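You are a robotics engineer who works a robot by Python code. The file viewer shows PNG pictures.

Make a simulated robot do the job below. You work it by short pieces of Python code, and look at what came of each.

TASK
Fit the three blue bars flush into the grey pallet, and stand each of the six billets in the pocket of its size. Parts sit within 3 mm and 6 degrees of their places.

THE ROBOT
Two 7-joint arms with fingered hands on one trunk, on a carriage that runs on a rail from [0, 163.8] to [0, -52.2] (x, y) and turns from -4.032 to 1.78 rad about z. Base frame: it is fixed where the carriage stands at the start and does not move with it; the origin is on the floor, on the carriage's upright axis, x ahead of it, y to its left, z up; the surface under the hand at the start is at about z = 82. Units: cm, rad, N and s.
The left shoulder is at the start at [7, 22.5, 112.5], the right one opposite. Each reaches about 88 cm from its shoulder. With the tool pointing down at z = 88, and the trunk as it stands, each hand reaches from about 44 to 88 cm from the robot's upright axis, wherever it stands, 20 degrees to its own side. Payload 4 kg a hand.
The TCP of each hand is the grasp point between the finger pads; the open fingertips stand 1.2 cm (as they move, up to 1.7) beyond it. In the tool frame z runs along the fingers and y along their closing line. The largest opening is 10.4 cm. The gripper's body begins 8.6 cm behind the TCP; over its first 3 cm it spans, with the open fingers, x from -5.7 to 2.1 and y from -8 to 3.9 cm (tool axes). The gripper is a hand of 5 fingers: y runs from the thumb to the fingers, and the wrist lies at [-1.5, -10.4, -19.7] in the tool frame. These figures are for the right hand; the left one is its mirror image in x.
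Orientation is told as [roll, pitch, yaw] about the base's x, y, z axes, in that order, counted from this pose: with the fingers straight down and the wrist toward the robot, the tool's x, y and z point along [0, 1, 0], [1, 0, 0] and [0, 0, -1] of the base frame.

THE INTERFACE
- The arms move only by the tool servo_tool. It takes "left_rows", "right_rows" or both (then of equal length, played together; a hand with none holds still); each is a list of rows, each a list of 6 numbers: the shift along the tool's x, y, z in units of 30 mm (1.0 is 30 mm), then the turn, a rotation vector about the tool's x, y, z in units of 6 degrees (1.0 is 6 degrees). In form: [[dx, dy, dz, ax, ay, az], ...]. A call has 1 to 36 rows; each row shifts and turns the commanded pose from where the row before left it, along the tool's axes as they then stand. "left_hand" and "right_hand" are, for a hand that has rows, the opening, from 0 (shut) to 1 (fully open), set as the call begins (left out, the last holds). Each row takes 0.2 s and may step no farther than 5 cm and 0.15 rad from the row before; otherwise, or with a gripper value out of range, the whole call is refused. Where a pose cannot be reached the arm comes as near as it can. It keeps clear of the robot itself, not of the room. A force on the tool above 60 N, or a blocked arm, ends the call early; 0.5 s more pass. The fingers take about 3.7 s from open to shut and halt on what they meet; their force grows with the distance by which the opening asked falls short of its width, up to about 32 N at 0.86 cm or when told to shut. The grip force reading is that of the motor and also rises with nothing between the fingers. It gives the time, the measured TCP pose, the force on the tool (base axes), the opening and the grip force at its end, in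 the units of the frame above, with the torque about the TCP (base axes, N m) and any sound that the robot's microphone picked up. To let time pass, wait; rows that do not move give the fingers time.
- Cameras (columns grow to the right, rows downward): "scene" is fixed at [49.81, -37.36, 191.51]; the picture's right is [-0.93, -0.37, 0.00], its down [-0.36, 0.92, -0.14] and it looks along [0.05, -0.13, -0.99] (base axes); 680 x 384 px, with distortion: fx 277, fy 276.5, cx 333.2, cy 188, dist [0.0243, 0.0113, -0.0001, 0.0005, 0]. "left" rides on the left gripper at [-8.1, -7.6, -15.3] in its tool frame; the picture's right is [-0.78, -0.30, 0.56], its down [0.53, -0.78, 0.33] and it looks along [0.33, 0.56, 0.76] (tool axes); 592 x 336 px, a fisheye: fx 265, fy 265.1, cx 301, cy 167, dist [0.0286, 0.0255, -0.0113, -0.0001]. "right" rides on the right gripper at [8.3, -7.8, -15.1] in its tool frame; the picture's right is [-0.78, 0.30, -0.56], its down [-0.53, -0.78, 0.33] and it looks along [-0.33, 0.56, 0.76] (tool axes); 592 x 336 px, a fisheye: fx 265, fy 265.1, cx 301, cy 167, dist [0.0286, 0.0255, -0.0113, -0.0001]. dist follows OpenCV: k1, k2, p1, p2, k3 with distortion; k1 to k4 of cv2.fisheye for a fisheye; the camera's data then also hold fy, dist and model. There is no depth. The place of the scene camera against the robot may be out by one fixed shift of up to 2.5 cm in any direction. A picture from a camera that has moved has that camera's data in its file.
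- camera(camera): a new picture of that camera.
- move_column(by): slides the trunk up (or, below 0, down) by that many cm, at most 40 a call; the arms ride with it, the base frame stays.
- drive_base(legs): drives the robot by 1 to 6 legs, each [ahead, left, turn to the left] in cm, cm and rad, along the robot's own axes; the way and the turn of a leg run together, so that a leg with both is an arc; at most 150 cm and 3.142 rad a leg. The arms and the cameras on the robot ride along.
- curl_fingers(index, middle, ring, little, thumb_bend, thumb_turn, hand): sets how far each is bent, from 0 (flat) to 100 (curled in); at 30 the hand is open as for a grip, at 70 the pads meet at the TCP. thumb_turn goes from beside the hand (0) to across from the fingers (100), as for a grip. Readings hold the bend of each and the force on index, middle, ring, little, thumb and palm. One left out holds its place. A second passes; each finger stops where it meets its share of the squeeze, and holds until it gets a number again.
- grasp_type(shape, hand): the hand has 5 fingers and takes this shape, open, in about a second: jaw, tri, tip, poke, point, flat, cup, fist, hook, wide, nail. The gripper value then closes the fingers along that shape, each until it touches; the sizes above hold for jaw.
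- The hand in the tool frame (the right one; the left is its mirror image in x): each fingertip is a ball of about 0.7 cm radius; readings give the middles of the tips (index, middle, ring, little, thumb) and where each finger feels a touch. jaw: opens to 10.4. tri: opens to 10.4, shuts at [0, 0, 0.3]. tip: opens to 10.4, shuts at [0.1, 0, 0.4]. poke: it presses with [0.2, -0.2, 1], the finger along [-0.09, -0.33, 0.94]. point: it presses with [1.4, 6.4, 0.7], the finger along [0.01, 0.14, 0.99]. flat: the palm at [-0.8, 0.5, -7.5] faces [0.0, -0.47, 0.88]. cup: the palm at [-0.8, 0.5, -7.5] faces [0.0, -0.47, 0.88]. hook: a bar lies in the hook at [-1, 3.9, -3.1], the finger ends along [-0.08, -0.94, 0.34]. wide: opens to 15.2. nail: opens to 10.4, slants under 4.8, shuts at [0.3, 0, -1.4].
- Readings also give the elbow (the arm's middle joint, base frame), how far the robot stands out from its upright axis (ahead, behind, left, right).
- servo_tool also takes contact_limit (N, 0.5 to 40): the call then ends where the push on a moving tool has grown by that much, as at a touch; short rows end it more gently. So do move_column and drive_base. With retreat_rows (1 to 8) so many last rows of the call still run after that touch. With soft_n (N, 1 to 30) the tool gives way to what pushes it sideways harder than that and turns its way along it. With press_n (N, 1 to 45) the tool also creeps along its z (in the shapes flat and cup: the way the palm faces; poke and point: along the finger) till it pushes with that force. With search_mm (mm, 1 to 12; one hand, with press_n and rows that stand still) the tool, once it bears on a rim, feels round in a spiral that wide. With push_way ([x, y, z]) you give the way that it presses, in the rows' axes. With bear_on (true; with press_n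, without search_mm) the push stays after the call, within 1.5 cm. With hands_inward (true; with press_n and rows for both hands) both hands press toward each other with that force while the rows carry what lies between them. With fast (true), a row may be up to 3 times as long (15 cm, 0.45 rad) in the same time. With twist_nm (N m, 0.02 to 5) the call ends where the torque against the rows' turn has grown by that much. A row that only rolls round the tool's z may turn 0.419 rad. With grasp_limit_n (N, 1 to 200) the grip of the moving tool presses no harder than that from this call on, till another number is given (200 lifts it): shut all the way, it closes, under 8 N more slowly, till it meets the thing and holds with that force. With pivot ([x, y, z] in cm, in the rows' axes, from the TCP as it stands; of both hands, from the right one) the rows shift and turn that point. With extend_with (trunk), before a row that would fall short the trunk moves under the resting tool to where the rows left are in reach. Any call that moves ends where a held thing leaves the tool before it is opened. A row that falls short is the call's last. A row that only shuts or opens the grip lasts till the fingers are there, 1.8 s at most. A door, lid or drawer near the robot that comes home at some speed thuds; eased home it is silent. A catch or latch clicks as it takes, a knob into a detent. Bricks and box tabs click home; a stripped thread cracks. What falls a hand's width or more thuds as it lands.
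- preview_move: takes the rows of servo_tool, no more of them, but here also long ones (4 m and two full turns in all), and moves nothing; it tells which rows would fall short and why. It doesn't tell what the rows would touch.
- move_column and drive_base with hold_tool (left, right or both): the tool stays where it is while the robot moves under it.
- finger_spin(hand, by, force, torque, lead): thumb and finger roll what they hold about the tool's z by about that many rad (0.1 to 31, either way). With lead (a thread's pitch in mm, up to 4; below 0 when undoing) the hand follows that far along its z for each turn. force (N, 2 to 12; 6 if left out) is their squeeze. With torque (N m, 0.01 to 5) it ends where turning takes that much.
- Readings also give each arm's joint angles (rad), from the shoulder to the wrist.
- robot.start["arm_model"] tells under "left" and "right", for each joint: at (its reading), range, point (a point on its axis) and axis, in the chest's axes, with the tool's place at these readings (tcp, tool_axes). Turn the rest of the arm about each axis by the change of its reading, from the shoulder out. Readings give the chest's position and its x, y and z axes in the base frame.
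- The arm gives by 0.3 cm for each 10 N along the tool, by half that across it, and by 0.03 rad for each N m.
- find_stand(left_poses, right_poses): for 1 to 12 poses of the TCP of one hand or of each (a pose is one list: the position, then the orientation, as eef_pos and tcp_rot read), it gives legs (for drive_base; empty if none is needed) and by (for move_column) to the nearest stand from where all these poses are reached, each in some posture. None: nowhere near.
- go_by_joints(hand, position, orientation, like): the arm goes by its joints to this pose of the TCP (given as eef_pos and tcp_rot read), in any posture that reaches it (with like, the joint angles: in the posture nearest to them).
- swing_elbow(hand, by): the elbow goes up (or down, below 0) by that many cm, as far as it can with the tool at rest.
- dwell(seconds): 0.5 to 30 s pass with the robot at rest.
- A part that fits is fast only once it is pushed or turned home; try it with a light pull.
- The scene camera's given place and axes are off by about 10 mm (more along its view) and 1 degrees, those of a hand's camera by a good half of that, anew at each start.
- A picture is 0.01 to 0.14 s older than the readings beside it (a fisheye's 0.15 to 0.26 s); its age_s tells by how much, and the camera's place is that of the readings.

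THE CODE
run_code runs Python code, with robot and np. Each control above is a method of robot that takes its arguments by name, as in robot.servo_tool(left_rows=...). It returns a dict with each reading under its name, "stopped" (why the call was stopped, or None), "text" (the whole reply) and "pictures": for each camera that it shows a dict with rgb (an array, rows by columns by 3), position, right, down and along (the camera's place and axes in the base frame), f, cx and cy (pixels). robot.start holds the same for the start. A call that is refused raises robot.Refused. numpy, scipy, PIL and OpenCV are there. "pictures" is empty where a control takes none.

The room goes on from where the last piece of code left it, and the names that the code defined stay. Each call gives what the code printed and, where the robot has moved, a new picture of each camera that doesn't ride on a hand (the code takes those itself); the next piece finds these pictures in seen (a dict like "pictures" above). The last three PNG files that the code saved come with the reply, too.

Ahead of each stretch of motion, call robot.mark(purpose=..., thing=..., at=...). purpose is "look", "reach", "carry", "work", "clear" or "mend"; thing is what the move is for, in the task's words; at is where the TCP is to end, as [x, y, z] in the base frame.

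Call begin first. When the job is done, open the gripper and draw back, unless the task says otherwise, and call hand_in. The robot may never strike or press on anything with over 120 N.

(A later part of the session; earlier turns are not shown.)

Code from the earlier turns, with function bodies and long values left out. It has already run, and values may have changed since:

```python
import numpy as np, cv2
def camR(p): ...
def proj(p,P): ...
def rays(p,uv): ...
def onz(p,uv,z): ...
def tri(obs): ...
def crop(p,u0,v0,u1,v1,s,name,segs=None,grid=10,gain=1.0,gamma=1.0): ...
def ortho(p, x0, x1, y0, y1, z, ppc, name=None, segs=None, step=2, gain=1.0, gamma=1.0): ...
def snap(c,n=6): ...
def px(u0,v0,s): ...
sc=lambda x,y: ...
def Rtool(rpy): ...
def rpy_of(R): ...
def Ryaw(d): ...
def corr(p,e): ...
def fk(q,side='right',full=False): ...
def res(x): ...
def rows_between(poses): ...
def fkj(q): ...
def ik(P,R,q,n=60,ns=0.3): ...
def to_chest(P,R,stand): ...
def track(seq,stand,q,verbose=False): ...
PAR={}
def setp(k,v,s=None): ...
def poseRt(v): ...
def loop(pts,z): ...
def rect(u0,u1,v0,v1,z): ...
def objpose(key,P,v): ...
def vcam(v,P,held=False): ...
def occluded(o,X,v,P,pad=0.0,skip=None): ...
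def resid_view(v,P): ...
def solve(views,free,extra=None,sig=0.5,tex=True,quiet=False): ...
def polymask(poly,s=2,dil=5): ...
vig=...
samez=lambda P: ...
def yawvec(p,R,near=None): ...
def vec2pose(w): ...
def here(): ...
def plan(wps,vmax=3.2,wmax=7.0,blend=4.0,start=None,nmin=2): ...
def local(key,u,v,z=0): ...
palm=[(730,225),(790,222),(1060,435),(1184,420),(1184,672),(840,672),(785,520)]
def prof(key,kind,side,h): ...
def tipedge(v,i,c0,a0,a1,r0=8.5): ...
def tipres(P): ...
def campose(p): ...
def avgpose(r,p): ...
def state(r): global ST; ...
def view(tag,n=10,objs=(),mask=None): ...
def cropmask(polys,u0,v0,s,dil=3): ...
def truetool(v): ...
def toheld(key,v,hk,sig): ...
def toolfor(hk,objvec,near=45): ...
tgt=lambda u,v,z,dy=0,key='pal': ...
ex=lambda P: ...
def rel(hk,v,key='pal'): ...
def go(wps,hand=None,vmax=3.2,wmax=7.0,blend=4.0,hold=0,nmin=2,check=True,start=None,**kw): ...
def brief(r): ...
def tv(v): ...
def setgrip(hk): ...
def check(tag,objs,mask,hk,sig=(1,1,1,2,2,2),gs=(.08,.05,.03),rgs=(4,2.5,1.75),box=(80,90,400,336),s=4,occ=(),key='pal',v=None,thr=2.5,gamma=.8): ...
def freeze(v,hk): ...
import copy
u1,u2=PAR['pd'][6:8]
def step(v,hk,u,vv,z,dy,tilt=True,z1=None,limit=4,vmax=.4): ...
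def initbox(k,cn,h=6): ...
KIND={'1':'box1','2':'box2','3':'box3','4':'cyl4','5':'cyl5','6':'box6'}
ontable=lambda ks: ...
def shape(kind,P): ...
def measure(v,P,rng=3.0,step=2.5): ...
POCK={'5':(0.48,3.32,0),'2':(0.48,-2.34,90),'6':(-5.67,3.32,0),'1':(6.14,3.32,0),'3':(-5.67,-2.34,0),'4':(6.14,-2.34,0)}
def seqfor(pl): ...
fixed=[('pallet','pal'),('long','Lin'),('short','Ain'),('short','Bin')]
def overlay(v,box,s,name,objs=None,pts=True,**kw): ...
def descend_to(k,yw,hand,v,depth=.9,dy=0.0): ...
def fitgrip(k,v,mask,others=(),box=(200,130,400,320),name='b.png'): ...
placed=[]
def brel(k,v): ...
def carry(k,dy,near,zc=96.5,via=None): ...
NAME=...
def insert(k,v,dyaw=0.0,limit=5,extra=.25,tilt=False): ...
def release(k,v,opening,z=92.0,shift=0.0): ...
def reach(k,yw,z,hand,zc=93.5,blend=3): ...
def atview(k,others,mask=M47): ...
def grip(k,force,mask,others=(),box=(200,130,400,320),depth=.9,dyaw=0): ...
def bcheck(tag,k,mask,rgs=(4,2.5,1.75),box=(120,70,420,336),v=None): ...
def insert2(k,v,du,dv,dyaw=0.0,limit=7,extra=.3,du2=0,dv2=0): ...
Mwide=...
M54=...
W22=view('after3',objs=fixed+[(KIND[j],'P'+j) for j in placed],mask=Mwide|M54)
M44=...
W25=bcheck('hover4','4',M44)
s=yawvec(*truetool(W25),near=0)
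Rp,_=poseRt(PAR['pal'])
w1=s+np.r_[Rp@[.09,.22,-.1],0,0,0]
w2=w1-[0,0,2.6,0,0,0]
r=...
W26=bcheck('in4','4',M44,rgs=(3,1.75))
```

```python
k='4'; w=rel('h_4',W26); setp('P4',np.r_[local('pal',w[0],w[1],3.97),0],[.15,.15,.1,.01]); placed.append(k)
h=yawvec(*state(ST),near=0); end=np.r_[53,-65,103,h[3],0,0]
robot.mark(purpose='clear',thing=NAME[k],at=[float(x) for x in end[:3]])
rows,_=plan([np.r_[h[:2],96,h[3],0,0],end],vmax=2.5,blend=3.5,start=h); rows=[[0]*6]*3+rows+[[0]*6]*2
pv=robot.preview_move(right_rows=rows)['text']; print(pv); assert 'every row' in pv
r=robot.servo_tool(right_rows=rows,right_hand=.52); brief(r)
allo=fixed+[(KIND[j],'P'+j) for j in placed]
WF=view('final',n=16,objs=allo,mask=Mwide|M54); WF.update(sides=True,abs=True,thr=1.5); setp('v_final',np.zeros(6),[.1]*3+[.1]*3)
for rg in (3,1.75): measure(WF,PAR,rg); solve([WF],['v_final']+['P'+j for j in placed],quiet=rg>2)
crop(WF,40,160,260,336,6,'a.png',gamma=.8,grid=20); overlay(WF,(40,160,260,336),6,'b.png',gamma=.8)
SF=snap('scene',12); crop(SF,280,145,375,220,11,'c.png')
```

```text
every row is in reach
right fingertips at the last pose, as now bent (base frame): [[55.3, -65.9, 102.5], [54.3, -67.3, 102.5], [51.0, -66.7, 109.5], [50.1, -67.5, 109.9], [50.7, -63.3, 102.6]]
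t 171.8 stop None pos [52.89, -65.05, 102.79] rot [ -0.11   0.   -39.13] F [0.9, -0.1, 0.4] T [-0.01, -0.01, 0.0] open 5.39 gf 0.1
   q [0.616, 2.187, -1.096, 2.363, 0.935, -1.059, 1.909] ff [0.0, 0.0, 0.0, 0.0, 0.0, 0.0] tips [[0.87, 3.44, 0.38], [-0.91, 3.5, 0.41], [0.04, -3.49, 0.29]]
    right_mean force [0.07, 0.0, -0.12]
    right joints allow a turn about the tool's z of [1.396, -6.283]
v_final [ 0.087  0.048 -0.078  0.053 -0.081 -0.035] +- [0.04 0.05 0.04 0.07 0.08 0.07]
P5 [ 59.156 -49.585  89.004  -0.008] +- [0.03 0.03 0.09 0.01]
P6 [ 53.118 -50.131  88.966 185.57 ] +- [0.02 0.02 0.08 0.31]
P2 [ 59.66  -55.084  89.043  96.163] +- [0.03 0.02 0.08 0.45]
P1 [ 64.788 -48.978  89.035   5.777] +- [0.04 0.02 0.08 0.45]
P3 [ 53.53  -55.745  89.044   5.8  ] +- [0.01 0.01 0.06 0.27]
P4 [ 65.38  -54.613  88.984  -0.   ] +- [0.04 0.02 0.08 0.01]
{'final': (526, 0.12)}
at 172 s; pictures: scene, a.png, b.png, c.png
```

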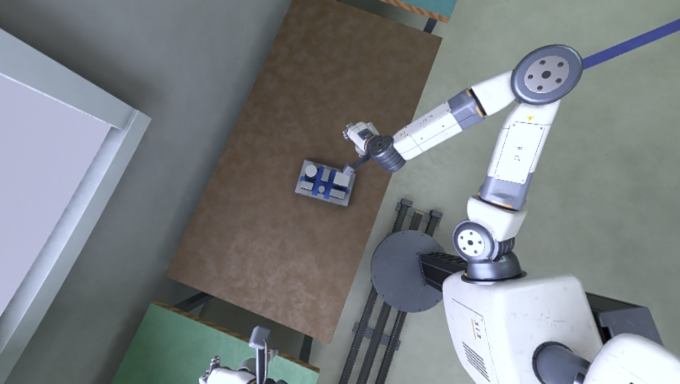

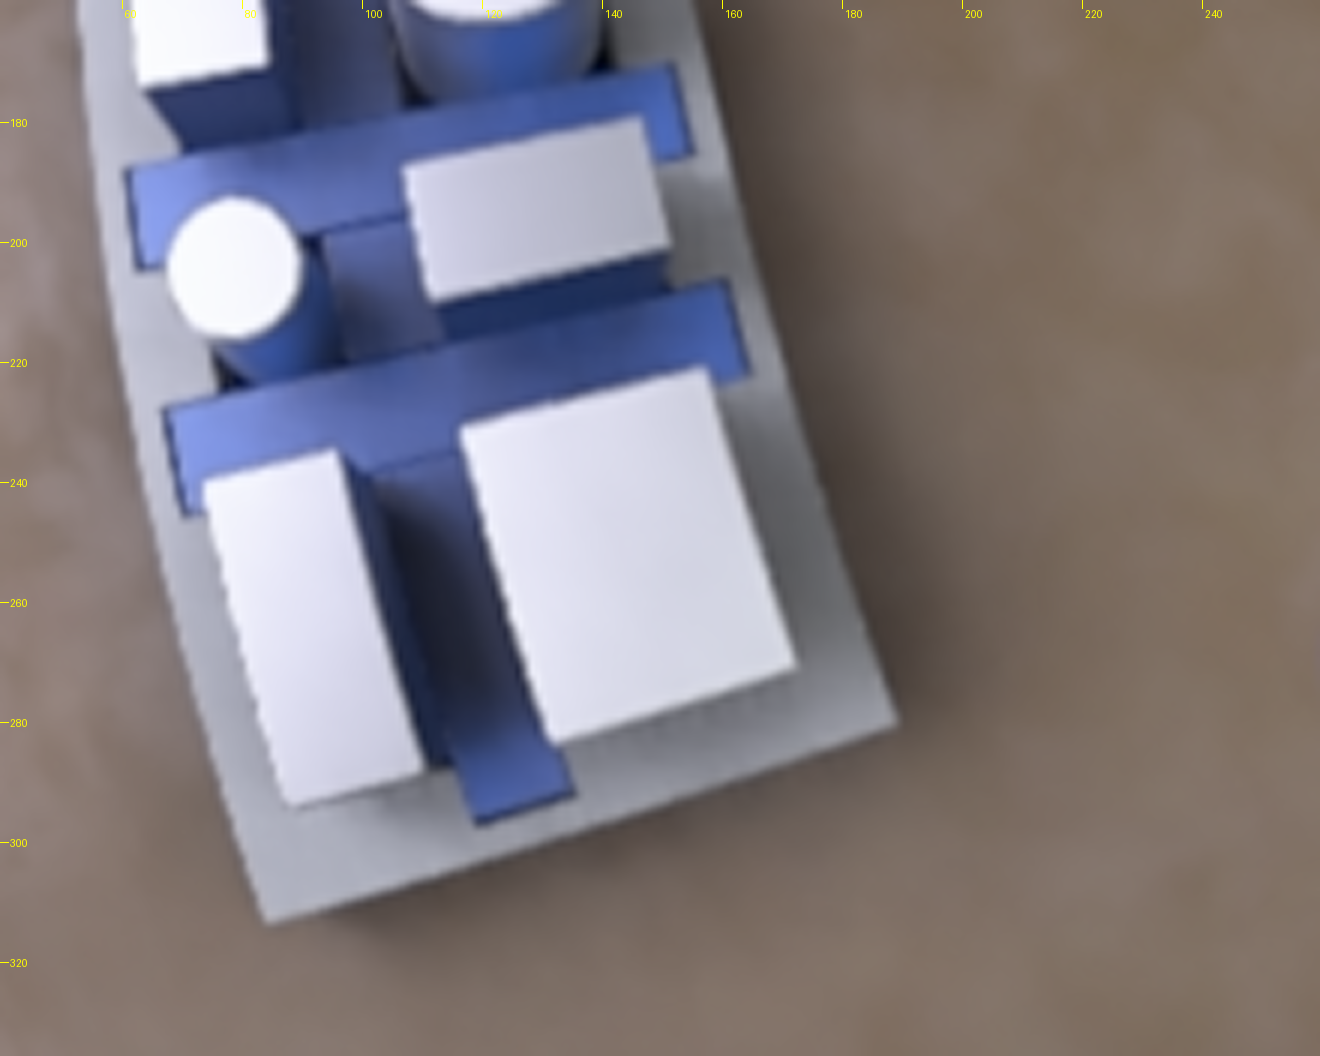

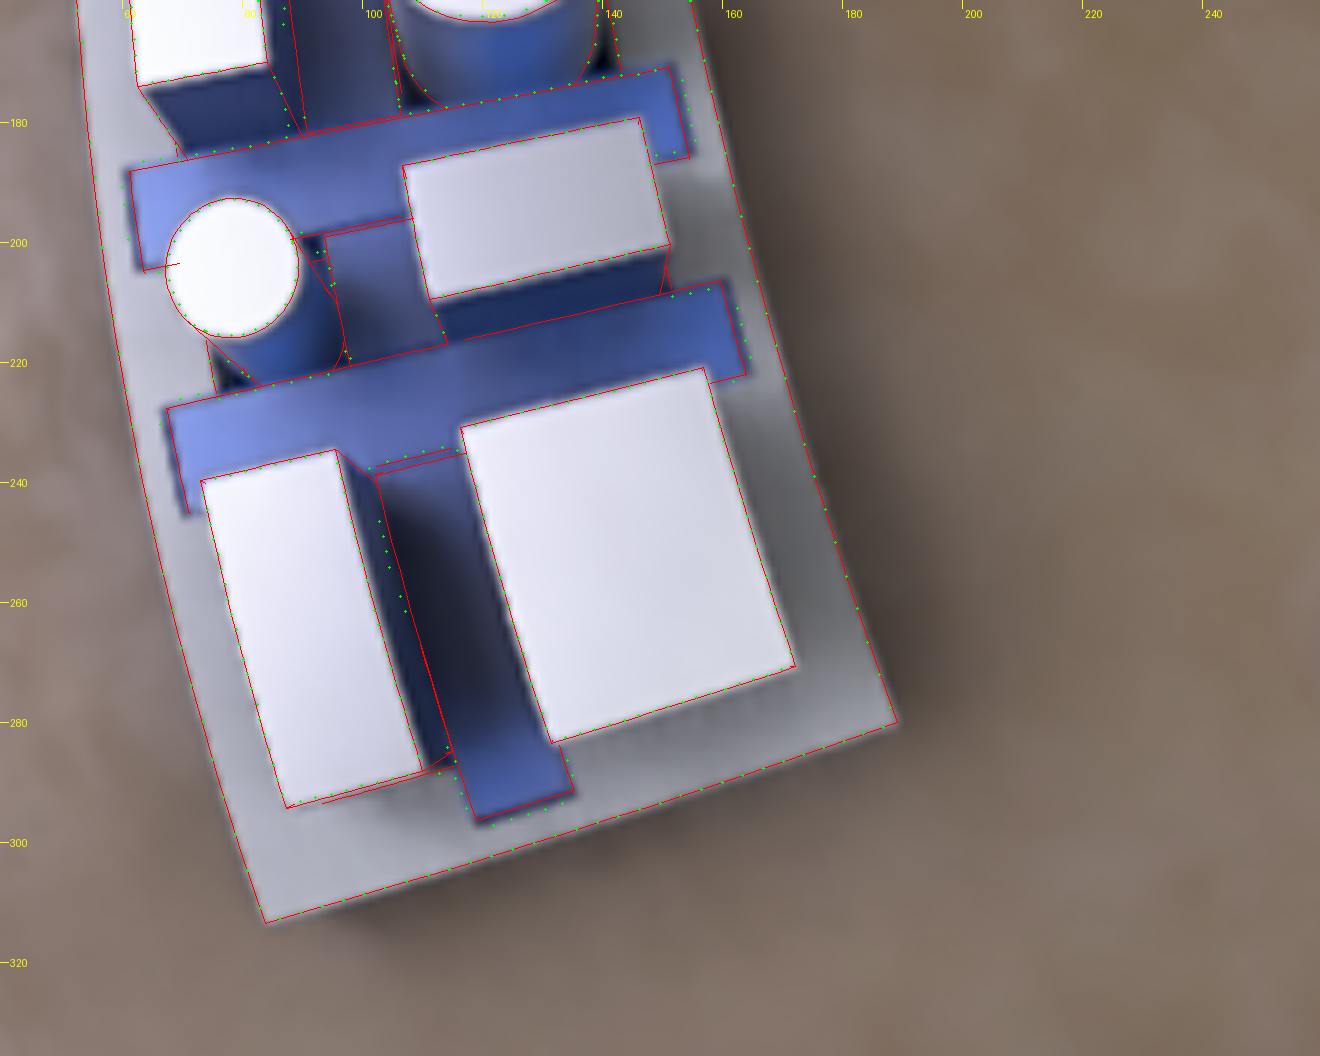

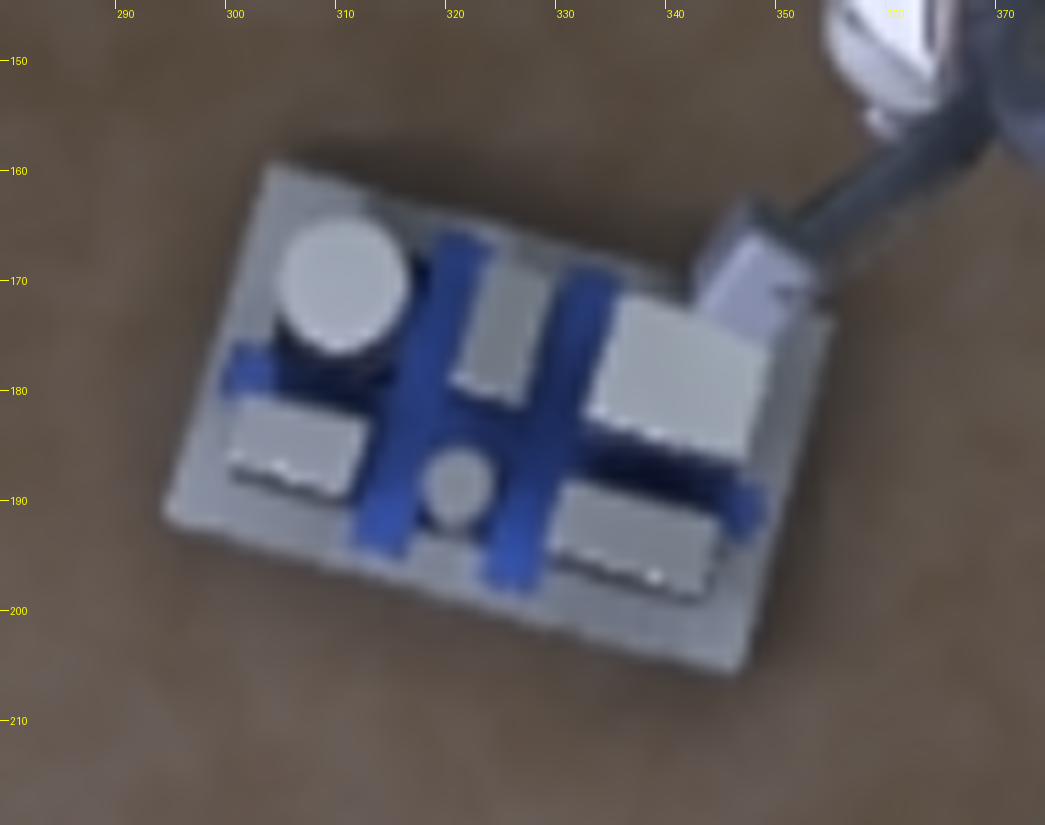

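```python
for k_ in ('Lin','Ain','Bin'): setp(k_,PAR[k_],[.3,.3,.5,2])
for j in placed: setp('P'+j,PAR['P'+j],[.4,.4,.5,.01 if j in '45' else 4]); setp(KIND[j],PAR[KIND[j]],.05)
Wa=copy.copy(W25); Wa['meas']=[m for m in W25['meas'] if m[1]!='h_4']
solve([WF,W22,Wa],['v_final','v_after3','v_hover4','Lin','Ain','Bin']+['P'+j for j in placed]+[KIND[j] for j in placed],quiet=True)
Rp,tp=poseRt(PAR['pal'])
for k_,t_,a in (('Lin',(0,PAR['pd'][5],0),0),('Ain',(u2,0,0),90),('Bin',(u1,0,0),90)): print(k_,(Rp.T@(PAR[k_][:3]-tp)-t_).round(2),round(PAR[k_][3]-PAR['pal'][3]-a,1))
for j in placed: print(NAME[j],PAR[KIND[j]].round(2),(Rp.T@(PAR['P'+j][:3]-tp)-[*POCK[j][:2],4]).round(2),'' if j in '45' else round((PAR['P'+j][3]-PAR['pal'][3]+45)%90-45,1))
crop(WF,20,100,230,330,5,'a.png',gamma=.8,grid=20)
```

```text
Lin [0.   0.07 0.03] -0.1
Ain [ 0.04 -0.2  -0.02] -0.3
Bin [-0.04 -0.16  0.19] -0.5
small round billet [2.34 5.93] [ 0.   -0.03 -0.02] 
long flat billet [5.39 2.4  5.94] [0.07 0.02 0.02] -0.3
short flat billet [4.43 2.41 5.94] [-0.06  0.11 -0.05] 0.4
second short flat billet [4.46 2.44 5.92] [ 0.03  0.02 -0.07] -0.0
large block billet [5.41 4.44 5.91] [-0.08  0.08 -0.03] 0.1
large round billet [4.41 5.85] [ 0.11  0.01 -0.27]
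at 172 s; pictures: a.png
```

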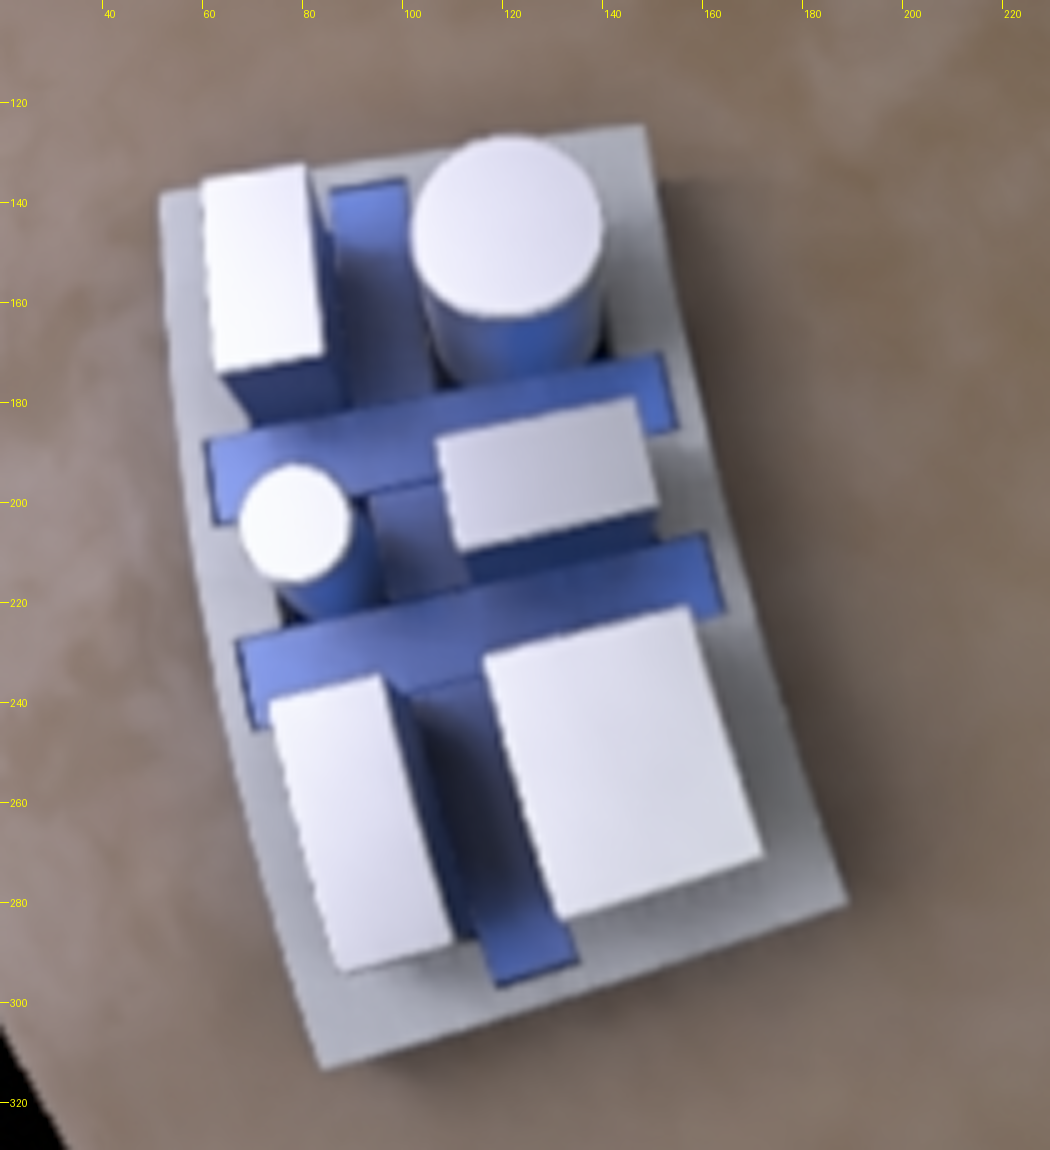

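Request:
hand_in()

```text
Handed in.
```

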